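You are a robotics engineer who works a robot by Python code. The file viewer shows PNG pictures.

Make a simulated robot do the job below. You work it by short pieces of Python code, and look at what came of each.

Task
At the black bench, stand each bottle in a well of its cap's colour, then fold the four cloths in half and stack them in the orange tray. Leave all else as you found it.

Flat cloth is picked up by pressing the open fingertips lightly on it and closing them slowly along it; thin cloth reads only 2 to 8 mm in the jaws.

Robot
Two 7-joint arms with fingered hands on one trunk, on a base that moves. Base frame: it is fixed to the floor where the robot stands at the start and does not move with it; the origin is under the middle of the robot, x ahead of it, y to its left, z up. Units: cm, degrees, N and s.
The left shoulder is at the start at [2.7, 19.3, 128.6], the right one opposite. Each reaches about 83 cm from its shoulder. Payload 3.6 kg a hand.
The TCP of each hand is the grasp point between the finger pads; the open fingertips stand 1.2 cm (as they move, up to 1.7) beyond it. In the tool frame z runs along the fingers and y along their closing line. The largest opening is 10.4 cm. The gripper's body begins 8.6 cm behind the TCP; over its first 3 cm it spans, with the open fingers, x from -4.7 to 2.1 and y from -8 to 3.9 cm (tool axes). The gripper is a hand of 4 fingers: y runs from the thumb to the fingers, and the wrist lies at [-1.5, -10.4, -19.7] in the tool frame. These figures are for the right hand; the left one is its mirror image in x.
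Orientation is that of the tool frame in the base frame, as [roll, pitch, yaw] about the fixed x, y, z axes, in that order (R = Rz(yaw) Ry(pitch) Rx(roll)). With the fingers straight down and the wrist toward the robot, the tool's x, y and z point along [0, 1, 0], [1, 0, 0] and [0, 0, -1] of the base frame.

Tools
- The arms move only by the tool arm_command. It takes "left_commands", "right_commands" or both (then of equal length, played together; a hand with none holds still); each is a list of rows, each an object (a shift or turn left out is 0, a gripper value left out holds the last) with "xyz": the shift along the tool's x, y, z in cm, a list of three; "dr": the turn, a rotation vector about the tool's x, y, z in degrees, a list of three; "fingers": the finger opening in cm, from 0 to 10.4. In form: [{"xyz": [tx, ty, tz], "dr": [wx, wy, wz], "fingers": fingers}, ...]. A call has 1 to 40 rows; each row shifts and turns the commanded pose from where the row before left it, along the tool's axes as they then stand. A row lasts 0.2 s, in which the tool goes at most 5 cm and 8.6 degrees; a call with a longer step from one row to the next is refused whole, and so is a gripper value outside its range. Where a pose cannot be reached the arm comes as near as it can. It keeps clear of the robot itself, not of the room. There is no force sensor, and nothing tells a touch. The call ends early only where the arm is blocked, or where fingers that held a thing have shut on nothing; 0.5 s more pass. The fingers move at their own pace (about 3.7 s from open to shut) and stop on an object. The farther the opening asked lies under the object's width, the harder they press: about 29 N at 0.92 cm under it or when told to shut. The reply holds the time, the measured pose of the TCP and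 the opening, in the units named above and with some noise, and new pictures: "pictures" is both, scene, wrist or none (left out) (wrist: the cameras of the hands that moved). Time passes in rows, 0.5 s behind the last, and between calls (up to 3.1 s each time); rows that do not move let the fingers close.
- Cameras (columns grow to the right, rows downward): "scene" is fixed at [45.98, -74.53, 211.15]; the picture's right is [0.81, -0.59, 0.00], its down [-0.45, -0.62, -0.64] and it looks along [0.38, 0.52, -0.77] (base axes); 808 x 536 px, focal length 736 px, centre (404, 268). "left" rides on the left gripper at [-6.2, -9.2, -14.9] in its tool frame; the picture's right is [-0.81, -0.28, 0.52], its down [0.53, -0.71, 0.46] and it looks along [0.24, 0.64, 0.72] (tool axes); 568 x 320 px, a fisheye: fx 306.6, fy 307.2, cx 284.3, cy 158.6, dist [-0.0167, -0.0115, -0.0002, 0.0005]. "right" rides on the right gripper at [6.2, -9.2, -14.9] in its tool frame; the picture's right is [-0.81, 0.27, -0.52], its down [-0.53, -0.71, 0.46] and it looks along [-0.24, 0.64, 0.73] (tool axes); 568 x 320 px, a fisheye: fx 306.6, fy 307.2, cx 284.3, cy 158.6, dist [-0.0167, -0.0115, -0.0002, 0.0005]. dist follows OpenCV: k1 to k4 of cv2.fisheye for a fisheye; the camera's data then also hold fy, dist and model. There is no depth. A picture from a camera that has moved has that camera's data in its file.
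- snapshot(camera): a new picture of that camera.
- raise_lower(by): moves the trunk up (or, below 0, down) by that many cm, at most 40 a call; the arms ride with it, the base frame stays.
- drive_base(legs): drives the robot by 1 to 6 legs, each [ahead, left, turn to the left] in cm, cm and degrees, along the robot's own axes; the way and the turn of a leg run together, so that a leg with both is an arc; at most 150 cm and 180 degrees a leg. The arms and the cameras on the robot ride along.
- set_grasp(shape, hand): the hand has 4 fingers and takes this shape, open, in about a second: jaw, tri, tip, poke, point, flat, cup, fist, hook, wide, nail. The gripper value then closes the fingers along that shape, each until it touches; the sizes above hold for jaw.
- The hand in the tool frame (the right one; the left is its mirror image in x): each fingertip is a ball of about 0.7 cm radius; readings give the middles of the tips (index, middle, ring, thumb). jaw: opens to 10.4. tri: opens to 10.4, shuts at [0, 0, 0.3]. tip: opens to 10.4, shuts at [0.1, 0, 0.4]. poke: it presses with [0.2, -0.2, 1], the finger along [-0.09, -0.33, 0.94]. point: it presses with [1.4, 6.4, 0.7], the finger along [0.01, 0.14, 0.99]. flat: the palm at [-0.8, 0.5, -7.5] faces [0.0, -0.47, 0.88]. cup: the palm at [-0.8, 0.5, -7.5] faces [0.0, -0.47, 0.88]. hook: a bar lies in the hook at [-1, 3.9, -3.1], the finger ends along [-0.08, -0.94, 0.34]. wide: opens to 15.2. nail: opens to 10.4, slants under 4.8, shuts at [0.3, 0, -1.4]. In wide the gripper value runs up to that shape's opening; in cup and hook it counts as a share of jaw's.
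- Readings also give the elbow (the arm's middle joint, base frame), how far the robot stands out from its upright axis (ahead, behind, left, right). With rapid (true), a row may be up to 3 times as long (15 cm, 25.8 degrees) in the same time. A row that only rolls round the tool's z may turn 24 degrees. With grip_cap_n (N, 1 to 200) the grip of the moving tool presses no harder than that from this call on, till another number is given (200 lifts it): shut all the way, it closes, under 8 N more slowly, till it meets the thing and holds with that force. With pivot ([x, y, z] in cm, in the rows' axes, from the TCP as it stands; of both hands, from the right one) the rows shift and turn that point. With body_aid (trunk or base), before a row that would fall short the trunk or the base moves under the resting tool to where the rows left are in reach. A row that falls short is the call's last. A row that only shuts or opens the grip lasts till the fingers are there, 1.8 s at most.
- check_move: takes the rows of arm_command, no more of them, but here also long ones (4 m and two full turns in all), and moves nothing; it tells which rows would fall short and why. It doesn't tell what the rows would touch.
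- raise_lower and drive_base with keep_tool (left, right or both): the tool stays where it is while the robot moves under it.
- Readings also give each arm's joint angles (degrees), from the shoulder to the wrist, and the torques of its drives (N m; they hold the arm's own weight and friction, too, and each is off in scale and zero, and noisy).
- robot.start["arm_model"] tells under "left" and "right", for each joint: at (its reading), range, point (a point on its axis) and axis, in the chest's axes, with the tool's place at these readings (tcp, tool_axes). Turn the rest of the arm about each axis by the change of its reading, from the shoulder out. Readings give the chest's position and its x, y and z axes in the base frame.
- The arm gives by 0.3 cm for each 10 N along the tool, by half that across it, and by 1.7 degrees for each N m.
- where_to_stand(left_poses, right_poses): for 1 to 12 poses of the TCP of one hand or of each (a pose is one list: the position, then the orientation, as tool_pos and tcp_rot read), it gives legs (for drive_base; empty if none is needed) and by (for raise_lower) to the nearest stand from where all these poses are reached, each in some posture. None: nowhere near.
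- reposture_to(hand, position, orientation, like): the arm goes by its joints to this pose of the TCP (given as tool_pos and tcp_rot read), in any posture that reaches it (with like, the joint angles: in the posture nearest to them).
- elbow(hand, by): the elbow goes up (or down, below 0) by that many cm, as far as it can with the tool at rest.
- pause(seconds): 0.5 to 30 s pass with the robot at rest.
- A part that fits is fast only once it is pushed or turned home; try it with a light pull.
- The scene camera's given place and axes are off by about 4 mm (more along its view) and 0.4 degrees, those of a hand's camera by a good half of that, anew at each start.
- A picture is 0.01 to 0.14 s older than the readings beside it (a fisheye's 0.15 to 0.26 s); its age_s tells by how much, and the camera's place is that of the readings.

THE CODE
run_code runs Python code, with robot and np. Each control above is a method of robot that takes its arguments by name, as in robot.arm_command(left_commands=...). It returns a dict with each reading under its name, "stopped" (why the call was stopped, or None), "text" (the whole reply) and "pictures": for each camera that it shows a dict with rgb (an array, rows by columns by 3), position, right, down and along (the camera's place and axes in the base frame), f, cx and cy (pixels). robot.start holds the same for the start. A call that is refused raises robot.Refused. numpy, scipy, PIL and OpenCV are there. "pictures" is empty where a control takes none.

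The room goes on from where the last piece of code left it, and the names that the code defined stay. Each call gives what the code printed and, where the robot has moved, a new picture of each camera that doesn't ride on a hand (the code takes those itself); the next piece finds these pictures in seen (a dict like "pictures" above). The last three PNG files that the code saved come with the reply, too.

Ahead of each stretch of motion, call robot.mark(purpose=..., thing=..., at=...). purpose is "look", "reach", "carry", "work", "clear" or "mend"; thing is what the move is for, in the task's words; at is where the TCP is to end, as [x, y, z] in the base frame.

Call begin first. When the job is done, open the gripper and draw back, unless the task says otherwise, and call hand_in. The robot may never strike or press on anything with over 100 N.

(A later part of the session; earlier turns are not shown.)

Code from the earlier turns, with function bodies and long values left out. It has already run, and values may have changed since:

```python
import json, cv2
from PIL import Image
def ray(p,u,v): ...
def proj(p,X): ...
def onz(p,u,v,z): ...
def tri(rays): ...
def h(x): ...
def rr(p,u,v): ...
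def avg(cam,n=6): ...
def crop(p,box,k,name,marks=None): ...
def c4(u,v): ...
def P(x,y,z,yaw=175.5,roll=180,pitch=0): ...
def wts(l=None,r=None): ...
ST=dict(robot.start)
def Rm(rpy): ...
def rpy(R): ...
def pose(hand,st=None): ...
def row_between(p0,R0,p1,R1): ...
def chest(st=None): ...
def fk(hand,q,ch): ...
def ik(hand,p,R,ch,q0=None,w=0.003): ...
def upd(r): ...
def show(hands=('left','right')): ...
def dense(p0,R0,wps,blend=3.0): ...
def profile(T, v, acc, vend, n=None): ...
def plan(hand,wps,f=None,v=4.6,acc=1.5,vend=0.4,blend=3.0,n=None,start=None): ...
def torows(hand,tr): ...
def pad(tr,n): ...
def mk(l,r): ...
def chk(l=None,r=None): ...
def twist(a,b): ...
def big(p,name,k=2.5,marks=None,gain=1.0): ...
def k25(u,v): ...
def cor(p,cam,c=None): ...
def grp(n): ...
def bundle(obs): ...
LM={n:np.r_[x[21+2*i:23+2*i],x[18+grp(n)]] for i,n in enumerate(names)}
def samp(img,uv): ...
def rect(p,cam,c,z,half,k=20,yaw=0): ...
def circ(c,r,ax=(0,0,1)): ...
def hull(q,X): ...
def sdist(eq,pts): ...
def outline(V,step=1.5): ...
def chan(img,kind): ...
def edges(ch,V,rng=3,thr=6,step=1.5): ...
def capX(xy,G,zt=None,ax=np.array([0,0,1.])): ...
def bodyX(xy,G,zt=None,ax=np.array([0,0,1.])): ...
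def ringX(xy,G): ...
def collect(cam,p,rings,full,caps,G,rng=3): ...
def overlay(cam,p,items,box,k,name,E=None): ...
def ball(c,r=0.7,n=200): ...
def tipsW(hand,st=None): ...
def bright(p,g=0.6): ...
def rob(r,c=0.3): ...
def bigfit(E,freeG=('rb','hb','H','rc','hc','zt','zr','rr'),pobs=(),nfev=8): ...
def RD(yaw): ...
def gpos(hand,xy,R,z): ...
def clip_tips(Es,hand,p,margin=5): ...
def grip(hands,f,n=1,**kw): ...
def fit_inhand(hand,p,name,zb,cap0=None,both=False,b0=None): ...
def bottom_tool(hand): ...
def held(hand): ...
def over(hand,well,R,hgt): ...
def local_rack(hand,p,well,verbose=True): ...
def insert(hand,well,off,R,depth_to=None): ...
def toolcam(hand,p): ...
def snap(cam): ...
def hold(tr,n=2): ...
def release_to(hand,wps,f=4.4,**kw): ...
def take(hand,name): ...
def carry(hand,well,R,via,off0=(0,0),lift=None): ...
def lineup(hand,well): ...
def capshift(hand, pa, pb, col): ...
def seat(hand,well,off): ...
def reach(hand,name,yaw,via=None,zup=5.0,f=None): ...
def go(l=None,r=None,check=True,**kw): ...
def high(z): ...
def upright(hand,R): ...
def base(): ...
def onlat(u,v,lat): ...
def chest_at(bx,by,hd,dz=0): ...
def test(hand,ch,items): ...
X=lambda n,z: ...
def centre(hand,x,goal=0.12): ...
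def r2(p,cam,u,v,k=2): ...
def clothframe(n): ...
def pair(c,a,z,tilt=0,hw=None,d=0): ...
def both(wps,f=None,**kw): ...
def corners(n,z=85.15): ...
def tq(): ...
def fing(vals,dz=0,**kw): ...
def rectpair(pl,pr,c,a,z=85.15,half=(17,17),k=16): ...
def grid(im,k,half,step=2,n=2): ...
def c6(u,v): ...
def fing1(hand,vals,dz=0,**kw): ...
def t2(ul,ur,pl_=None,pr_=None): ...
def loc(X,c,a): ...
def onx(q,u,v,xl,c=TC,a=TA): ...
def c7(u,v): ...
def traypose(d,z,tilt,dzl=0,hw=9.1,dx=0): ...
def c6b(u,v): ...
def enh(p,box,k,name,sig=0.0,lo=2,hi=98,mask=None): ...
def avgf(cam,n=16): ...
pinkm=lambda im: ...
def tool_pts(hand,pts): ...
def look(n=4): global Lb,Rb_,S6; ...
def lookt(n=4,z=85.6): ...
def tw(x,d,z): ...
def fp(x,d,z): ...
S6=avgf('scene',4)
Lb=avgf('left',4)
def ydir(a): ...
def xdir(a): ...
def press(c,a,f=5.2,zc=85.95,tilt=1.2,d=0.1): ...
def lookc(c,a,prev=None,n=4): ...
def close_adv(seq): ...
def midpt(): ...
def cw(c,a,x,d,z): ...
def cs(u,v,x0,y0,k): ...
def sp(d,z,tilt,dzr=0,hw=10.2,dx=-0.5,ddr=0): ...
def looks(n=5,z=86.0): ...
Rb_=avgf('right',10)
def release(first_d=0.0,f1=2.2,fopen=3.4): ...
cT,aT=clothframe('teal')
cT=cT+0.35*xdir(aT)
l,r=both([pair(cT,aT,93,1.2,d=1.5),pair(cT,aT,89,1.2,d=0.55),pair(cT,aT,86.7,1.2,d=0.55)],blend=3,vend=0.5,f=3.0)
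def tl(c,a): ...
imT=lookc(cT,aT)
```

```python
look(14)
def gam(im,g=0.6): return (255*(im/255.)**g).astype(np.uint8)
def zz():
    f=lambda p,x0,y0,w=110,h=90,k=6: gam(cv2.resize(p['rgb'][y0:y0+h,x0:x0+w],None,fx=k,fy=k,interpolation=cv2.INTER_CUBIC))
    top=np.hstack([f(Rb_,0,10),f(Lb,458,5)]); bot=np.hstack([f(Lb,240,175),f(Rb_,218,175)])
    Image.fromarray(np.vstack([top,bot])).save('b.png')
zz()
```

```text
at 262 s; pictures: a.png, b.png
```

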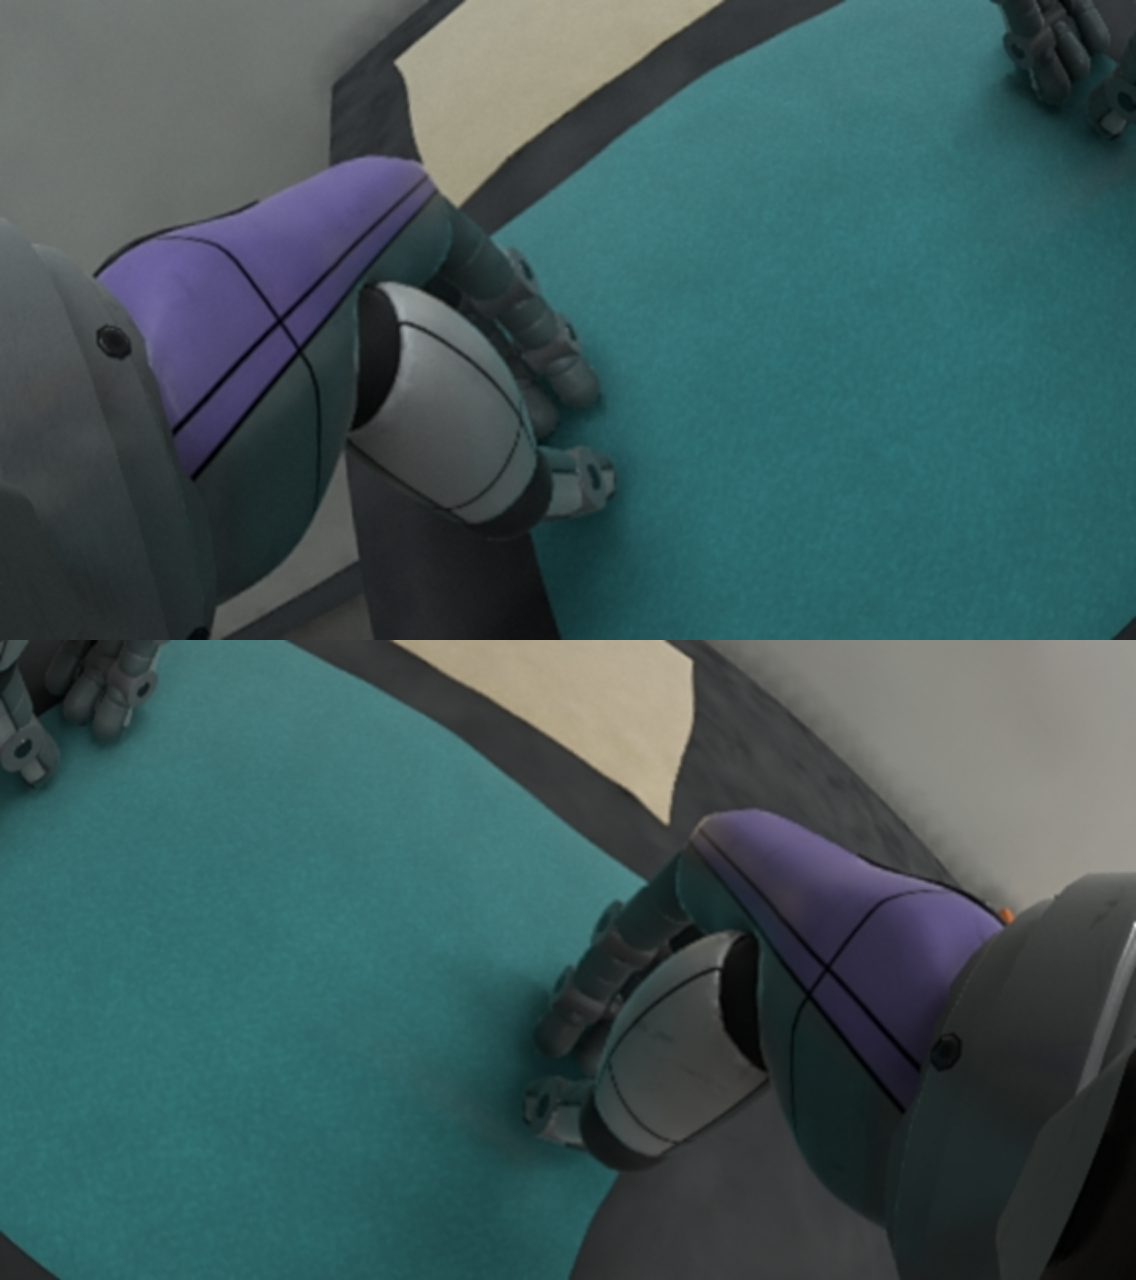

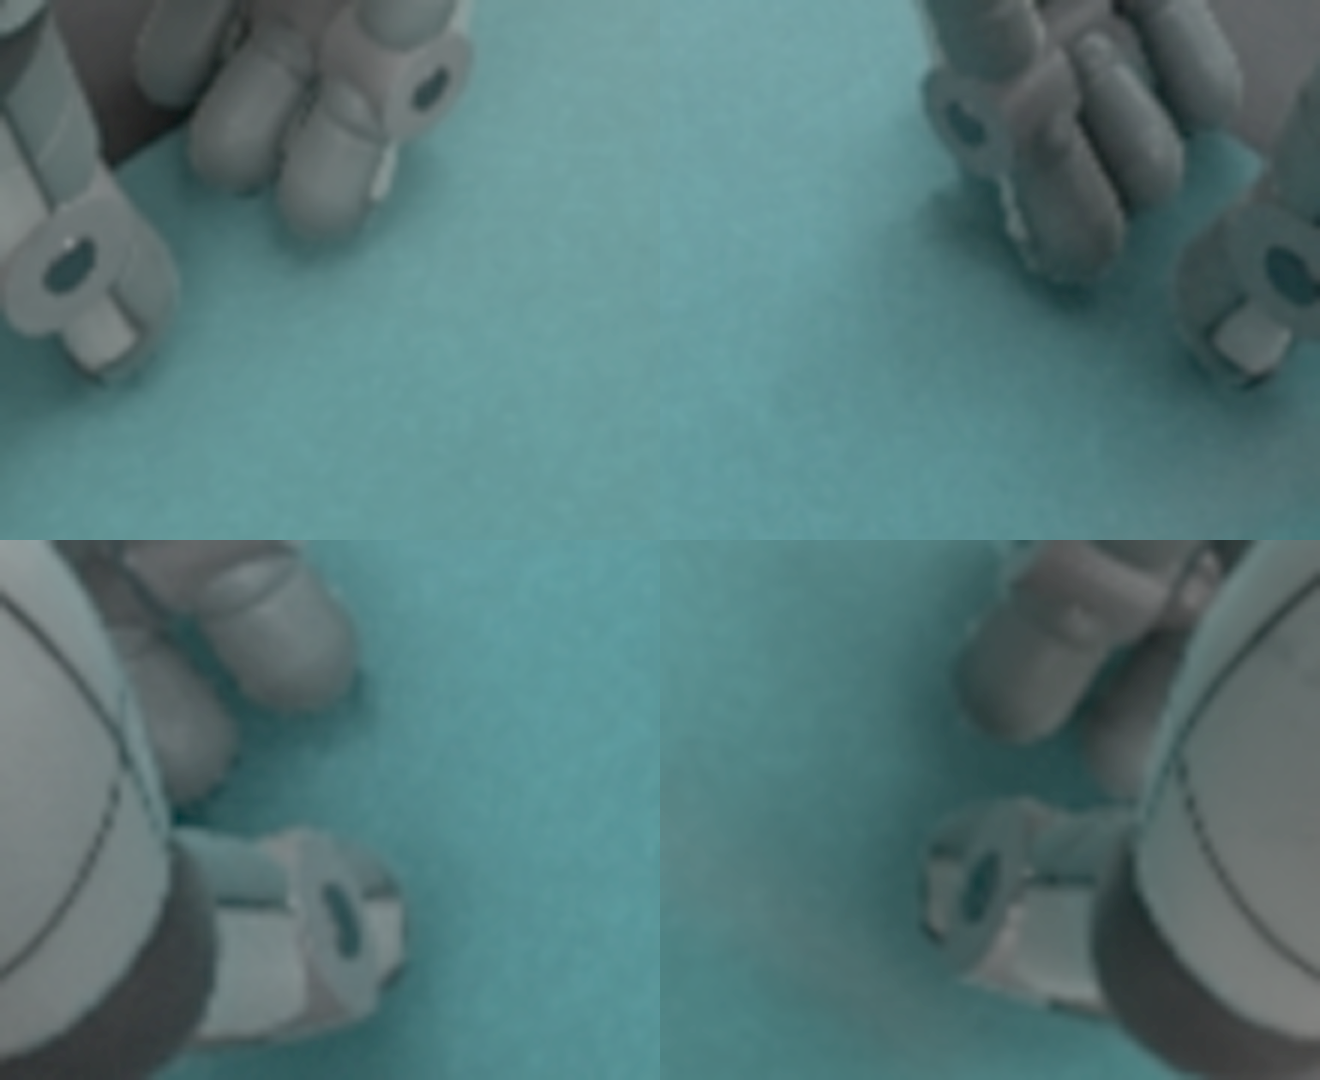

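```python
qL=cor(Lb,'left'); qR=cor(Rb_,'right')
for (u,v) in [(1215,130),(1235,143),(1260,160),(1130,0),(920,0)]:
    print(np.round(onx(qL,458+(u-660+.5)/6-.5,5+(v+.5)/6-.5,13.1,cT,aT),2))
print('right edge, right cam')
for (u,v) in [(615,1175),(600,1198),(588,1222),(578,1248),(570,1275)]:
    print(np.round(onx(qR,(u+.5)/2-.5,(v-640+.5)/2-.5,12.9,cT,aT),2),np.round(loc(onz(qR,(u+.5)/2-.5,(v-640+.5)/2-.5,85.15),cT,aT),2))
o=robot.snapshot(camera='left'); print(o['text'][:600])
crop(bright(S6,0.8),(220,380,370,536),6,'c.png')
a=gam(cv2.resize(Lb['rgb'][0:110,440:568],None,fx=9,fy=9,interpolation=cv2.INTER_CUBIC),0.5); Image.fromarray(a).save('b.png')
```

```text
[13.1   2.43 85.17]
[13.1   2.09 85.19]
[13.1   1.66 85.22]
[13.1   3.9  86.32]
[13.1   8.02 84.07]
right edge, right cam
[12.9  -1.22 86.09] [13.46 -0.75 85.15]
[12.9  -1.93 85.58] [13.15 -1.74 85.15]
[12.9  -2.71 85.27] [12.97 -2.67 85.15]
[12.9  -3.59 85.13] [12.89 -3.6  85.15]
[12.9  -4.5  85.13] [12.89 -4.51 85.15]
taken
at 262 s; pictures: c.png, b.png
```

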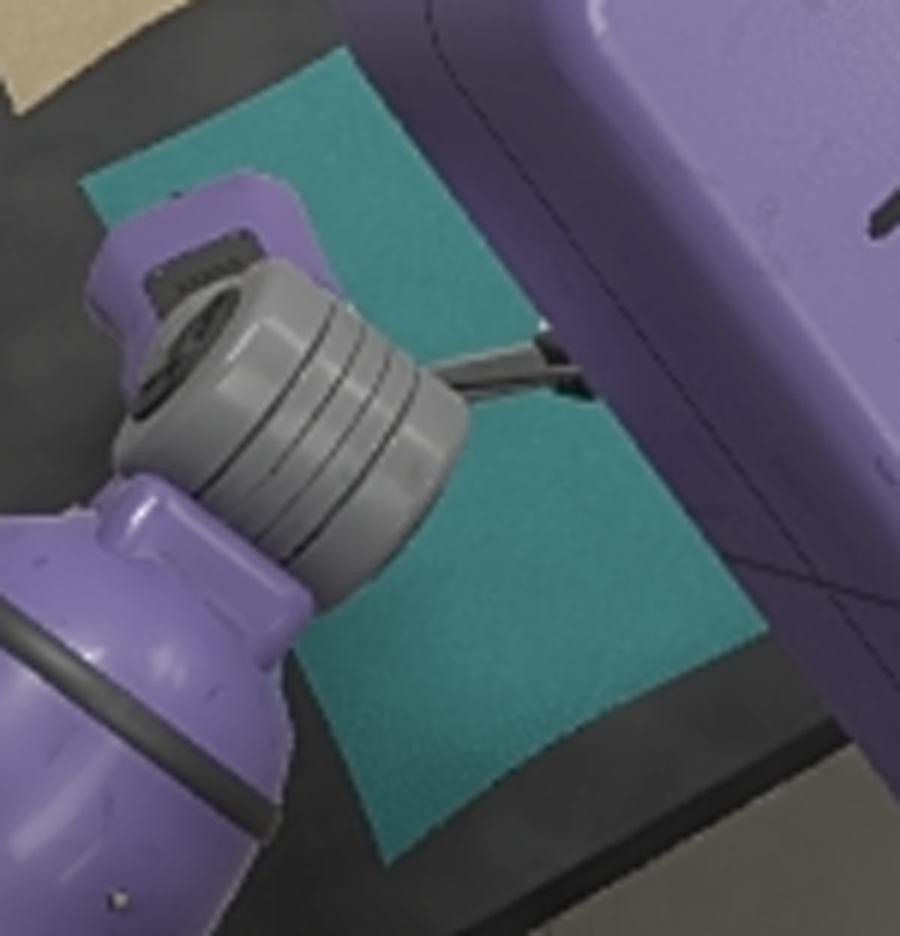

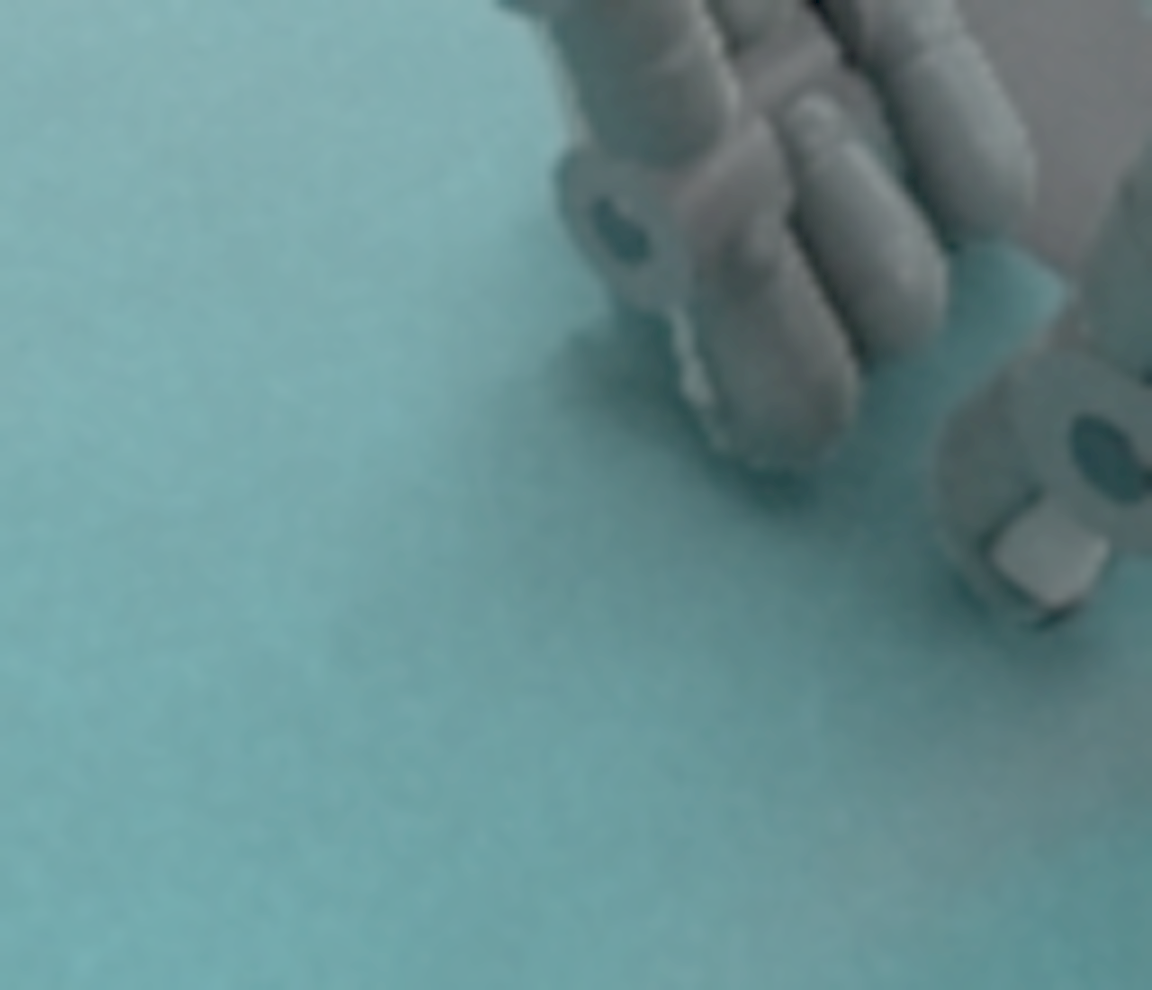

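```python
robot.mark(purpose='mend',thing='teal cloth',at=[float(x) for x in cw(cT,aT,0,1.6,87.2)])
def pr2(c,a,z,tl_,tr_,dl,dr,hw=10.2):
    return pair(c,a,z,tl_,hw=hw,d=dl)[0],pair(c,a,z,tr_,hw=hw,d=dr)[1]
l=[];r=[]
for z,d,f in[(86.9,1.25,None),(87.3,1.4,5.2),(87.3,1.6,None),(87.3,1.6,None),(87.3,1.6,None),(87.3,1.6,None),(87.3,1.6,None)]:
    Lp,Rp=pr2(cT,aT,z,2.4,1.4,d,d); l.append([*Lp,f]); r.append([*Rp,f])
go(l,r); tq(); tl(cT,aT)
imT3=lookc(cT,aT,imT,n=8); zz()
```

```text
check: ['every row is in reach']
STOPPED: stopped in row 1 (right hand): the held thing left the tool; the commanded pose is now the measured one
left rows 7 err [-0.08 -0.34 -0.82] 0.46 w 1.46
right rows 7 err [-0.01 -0.37 -0.74] 0.1 w 1.68
['stopped in row 1 (right hand): the held thing left the tool; the commanded pose is now the measured one']
  left z 86.48 tq [11.45, 2.34, 5.33, 3.87, -0.54, 0.3, 0.16] tips [[-0.6, 1.61, 0.56], [1.13, 1.71, 0.46], [2.8, 1.65, -0.08], [0.02, -1.98, 0.34]]
  right z 86.56 tq [11.7, 2.46, 5.76, 3.27, -0.6, 0.25, 0.24] tips [[0.68, 1.84, 0.48], [-1.1, 1.65, 0.51], [-2.72, 1.55, 0.01], [-0.11, -1.85, 0.43]]
left [[-9.64, 2.89, 85.97], [-11.37, 2.98, 86.08], [-13.04, 2.9, 86.63], [-10.25, -0.71, 86.07]]
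right [[9.56, 3.08, 86.12], [11.34, 2.89, 86.09], [12.96, 2.78, 86.59], [10.35, -0.61, 86.09]]
at 262 s; pictures: scene, a.png, c.png, b.png
```

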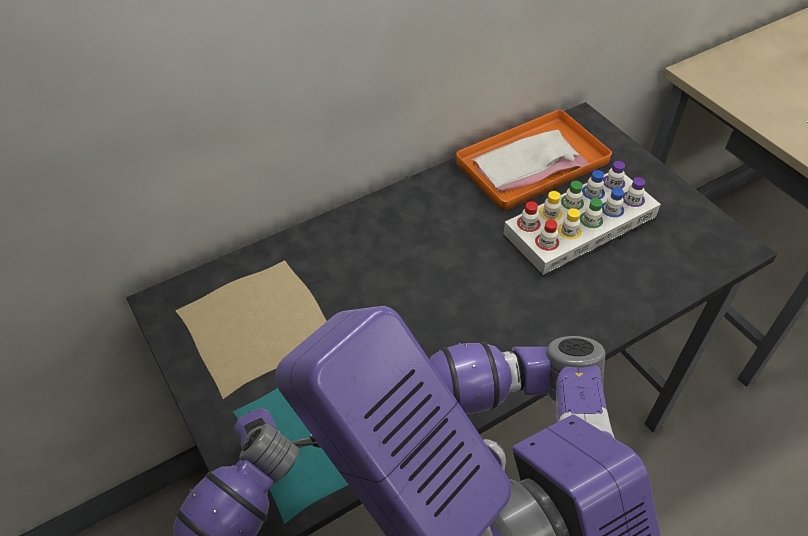

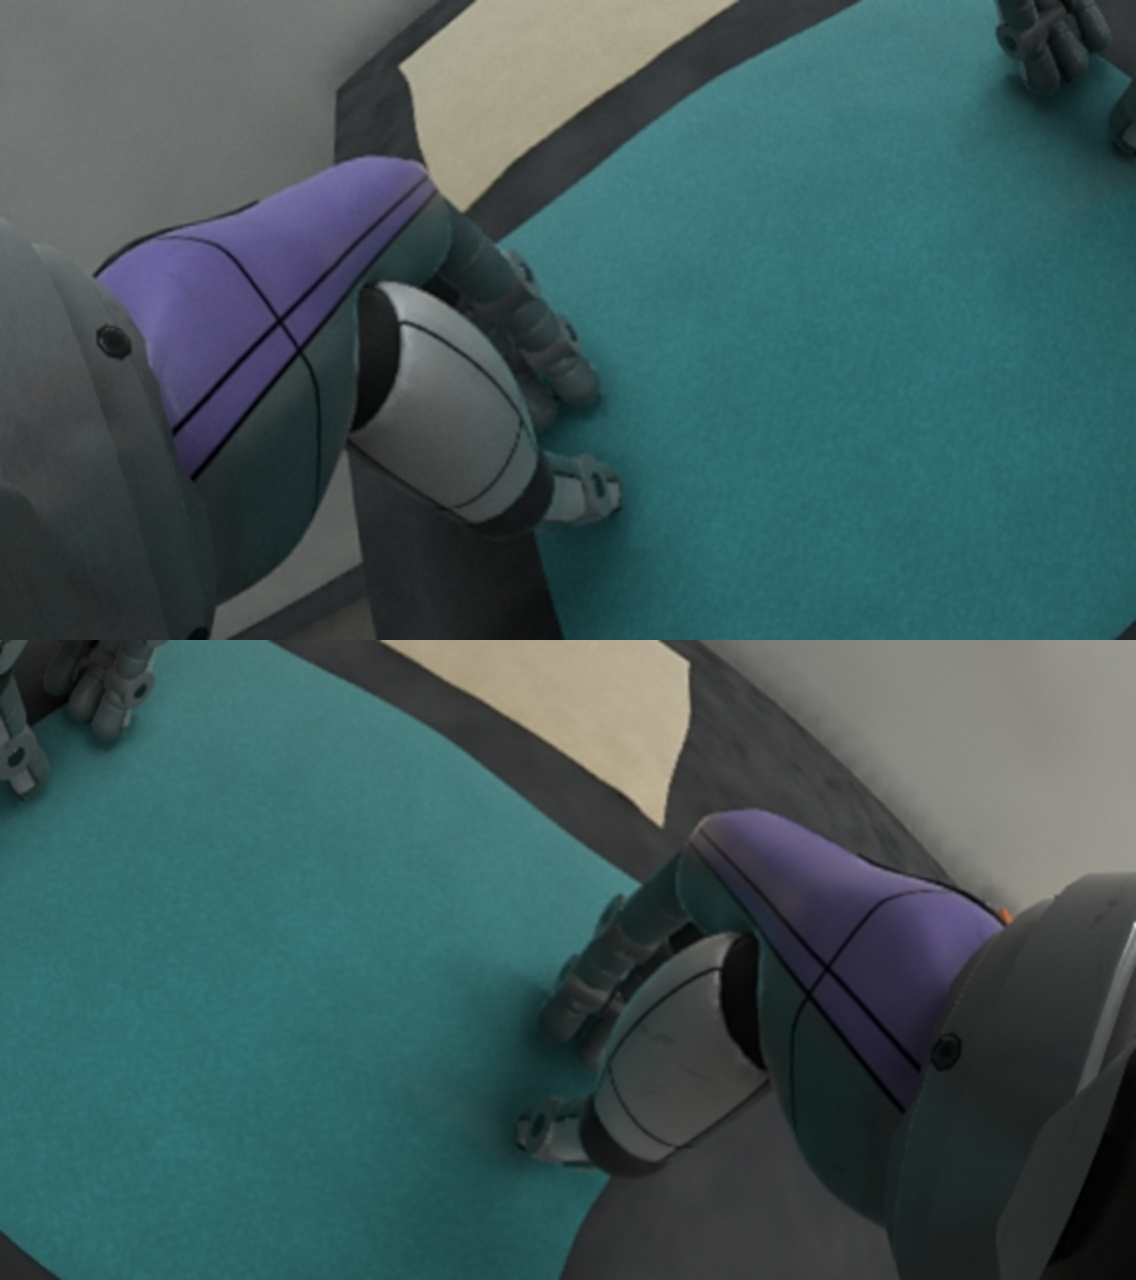

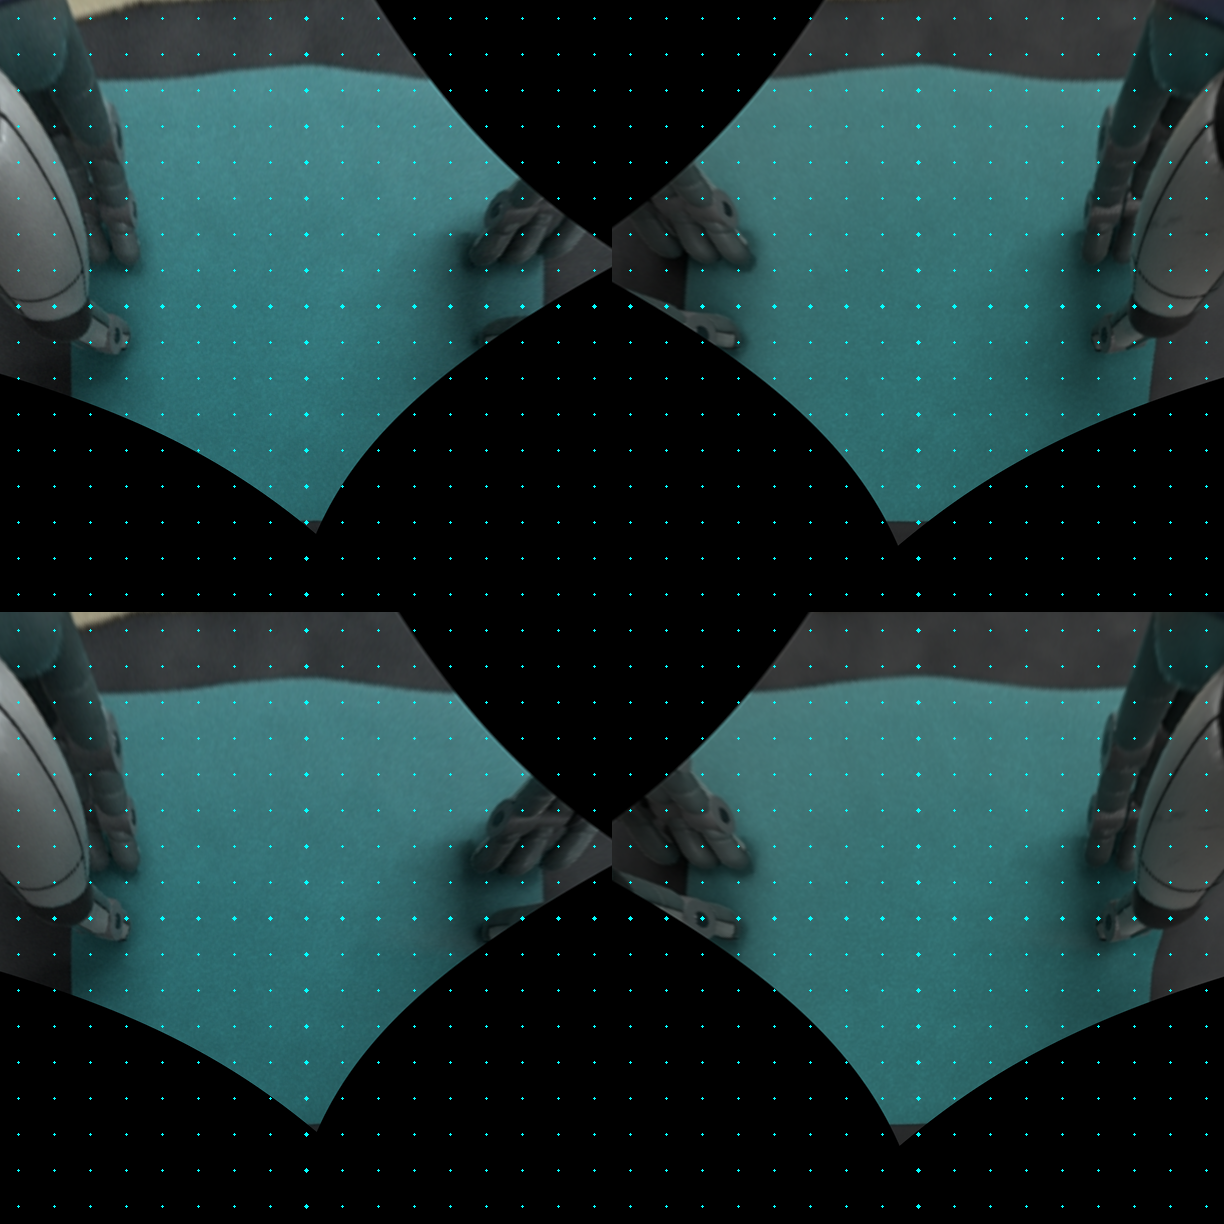

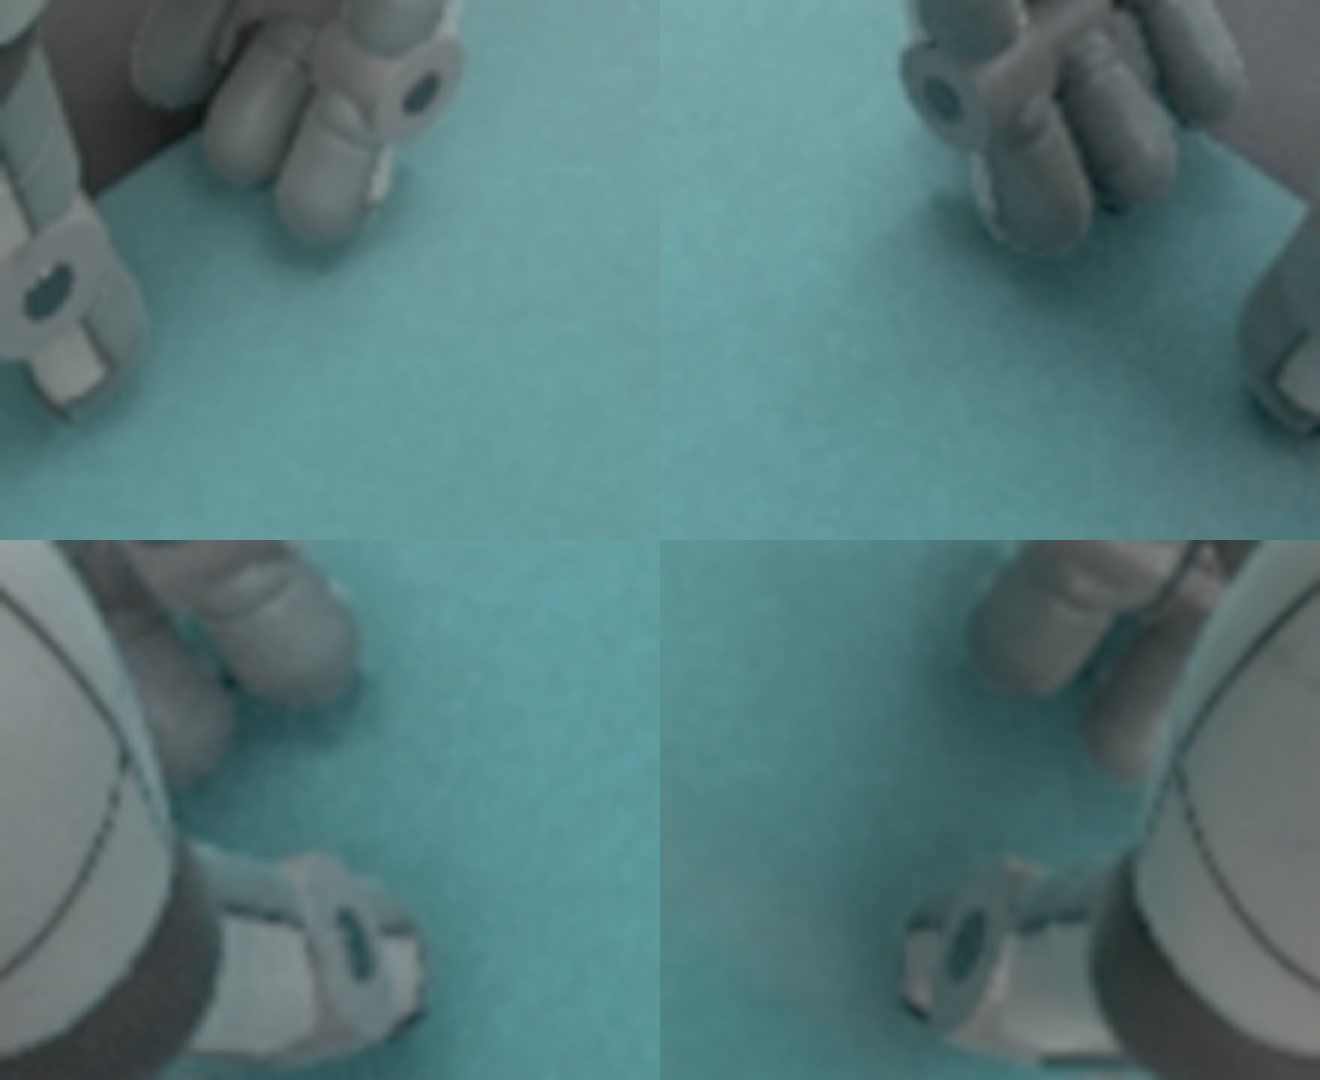

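```python
l=[];r=[]
for z,d,f in[(87.0,1.4,5.2),(87.3,1.6,None),(87.3,1.6,None),(87.3,1.6,None),(87.3,1.6,None),(87.3,1.6,None)]:
    Lp,Rp=pr2(cT,aT,z,2.4,1.4,d,d); l.append([*Lp,f]); r.append([*Rp,f])
go(l,r); tq(); tl(cT,aT)
imT3=lookc(cT,aT,imT,n=8); zz()
```

```text
check: ['every row is in reach']
left rows 6 err [-0.04 -0.03  0.05] 0.13 w 5.05
right rows 6 err [-0.03 -0.05  0.06] 0.14 w 4.9
  left z 87.35 tq [11.7, 2.57, 5.78, 3.83, -0.5, 0.29, 0.13] tips [[-0.54, 3.26, 0.43], [1.04, 3.28, 0.4], [2.78, 3.27, -0.03], [0.01, -3.39, 0.3]]
  right z 87.36 tq [11.87, 2.35, 6.19, 3.06, -0.68, 0.19, 0.22] tips [[0.59, 3.24, 0.4], [-1.1, 3.31, 0.32], [-2.74, 3.32, -0.05], [0.05, -3.34, 0.31]]
left [[-9.7, 4.85, 87.06], [-11.28, 4.86, 87.09], [-13.02, 4.83, 87.52], [-10.24, -1.8, 86.9]]
right [[9.58, 4.79, 87.03], [11.27, 4.86, 87.12], [12.91, 4.86, 87.49], [10.12, -1.79, 86.97]]
at 264 s; pictures: scene, a.png, c.png, b.png
```

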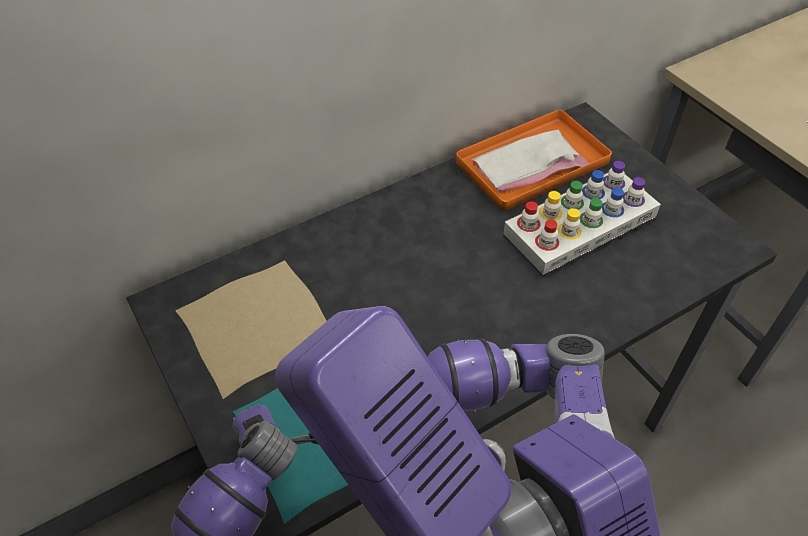

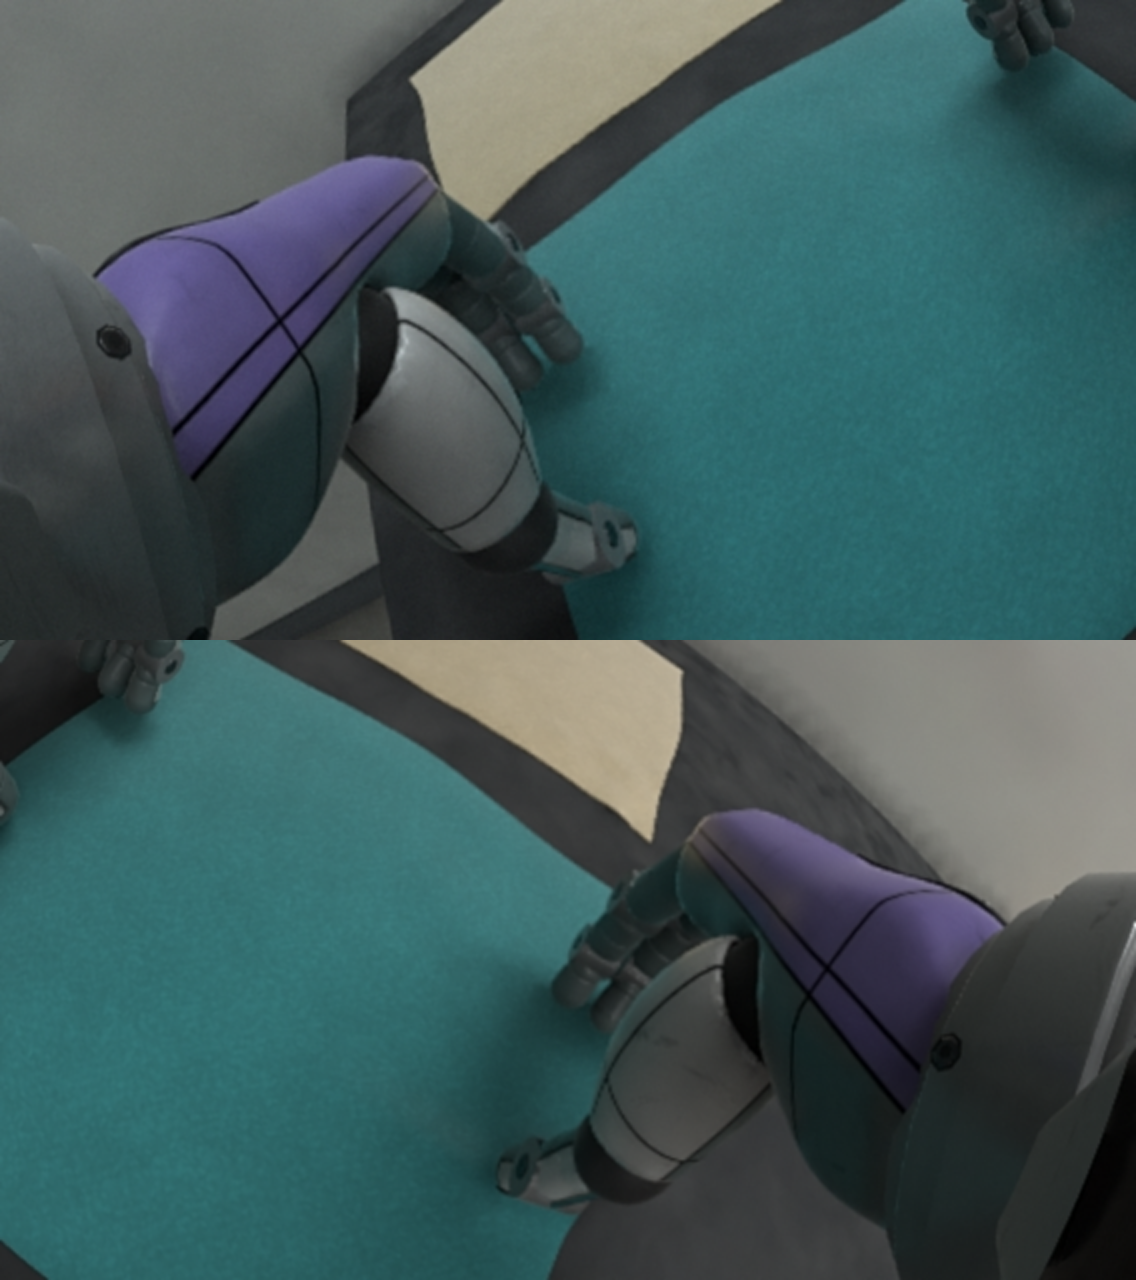

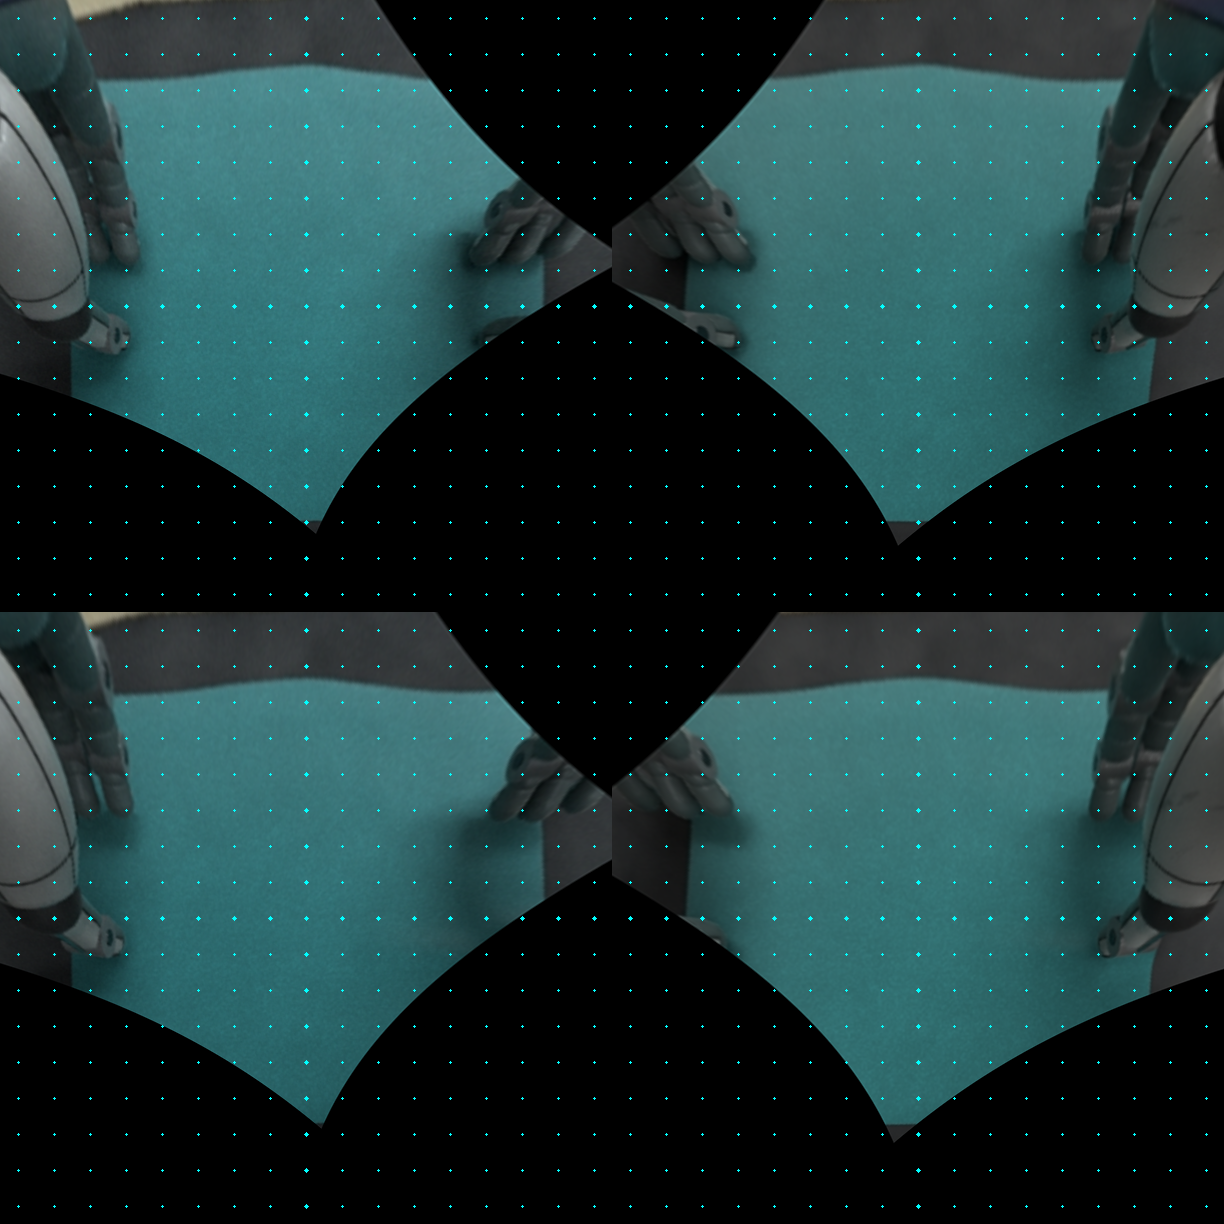

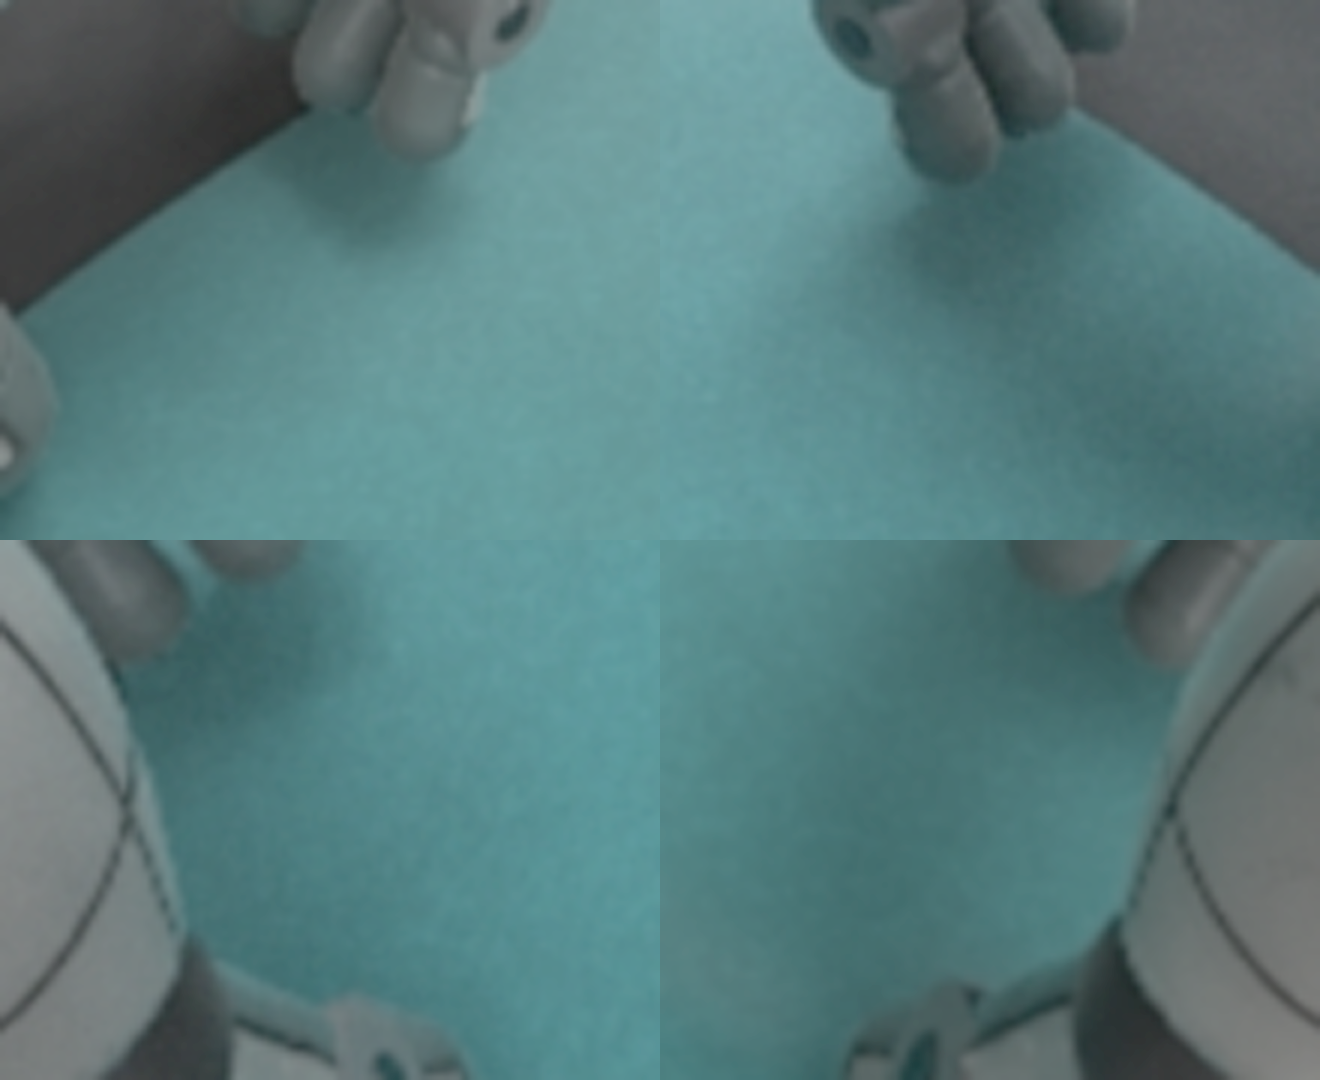

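```python
robot.mark(purpose='work',thing='teal cloth',at=[float(x) for x in cw(cT,aT,0,1.7,86.0)])
l=[];r=[]
for z,f in[(86.7,None),(86.25,None),(85.9,None),(85.9,None),(85.9,4.85),(85.9,4.5),(85.9,4.15),(85.9,3.8),(85.9,3.45),(85.9,None),(85.9,None)]:
    Lp,Rp=pr2(cT,aT,z,2.4,1.8,1.5,1.9); l.append([*Lp,f]); r.append([*Rp,f])
go(l,r); tq(); tl(cT,aT)
imT4=lookc(cT,aT,imT,n=8); zz()
```

```text
check: ['every row is in reach']
left rows 11 err [ 0.1  -0.26  0.46] 0.45 w 3.62
right rows 11 err [-0.15 -0.23  0.44] 0.43 w 3.47
  left z 86.36 tq [9.71, 3.81, 4.06, 1.36, -0.79, 0.32, 0.08] tips [[-0.67, 2.48, 0.31], [0.98, 2.51, 0.44], [2.84, 2.57, -0.02], [0.04, -3.02, 0.31]]
  right z 86.34 tq [9.89, 3.43, 4.69, 1.03, -1.35, 0.35, 0.18] tips [[0.63, 2.41, 0.44], [-1.06, 2.39, 0.38], [-2.83, 2.49, 0.06], [-0.09, -2.88, 0.41]]
left [[-9.39, 3.75, 86.14], [-11.04, 3.78, 86.0], [-12.9, 3.83, 86.46], [-10.1, -1.75, 85.94]]
right [[9.45, 4.07, 85.97], [11.14, 4.05, 86.02], [12.91, 4.15, 86.33], [10.18, -1.21, 85.85]]
at 267 s; pictures: scene, a.png, c.png, b.png
```

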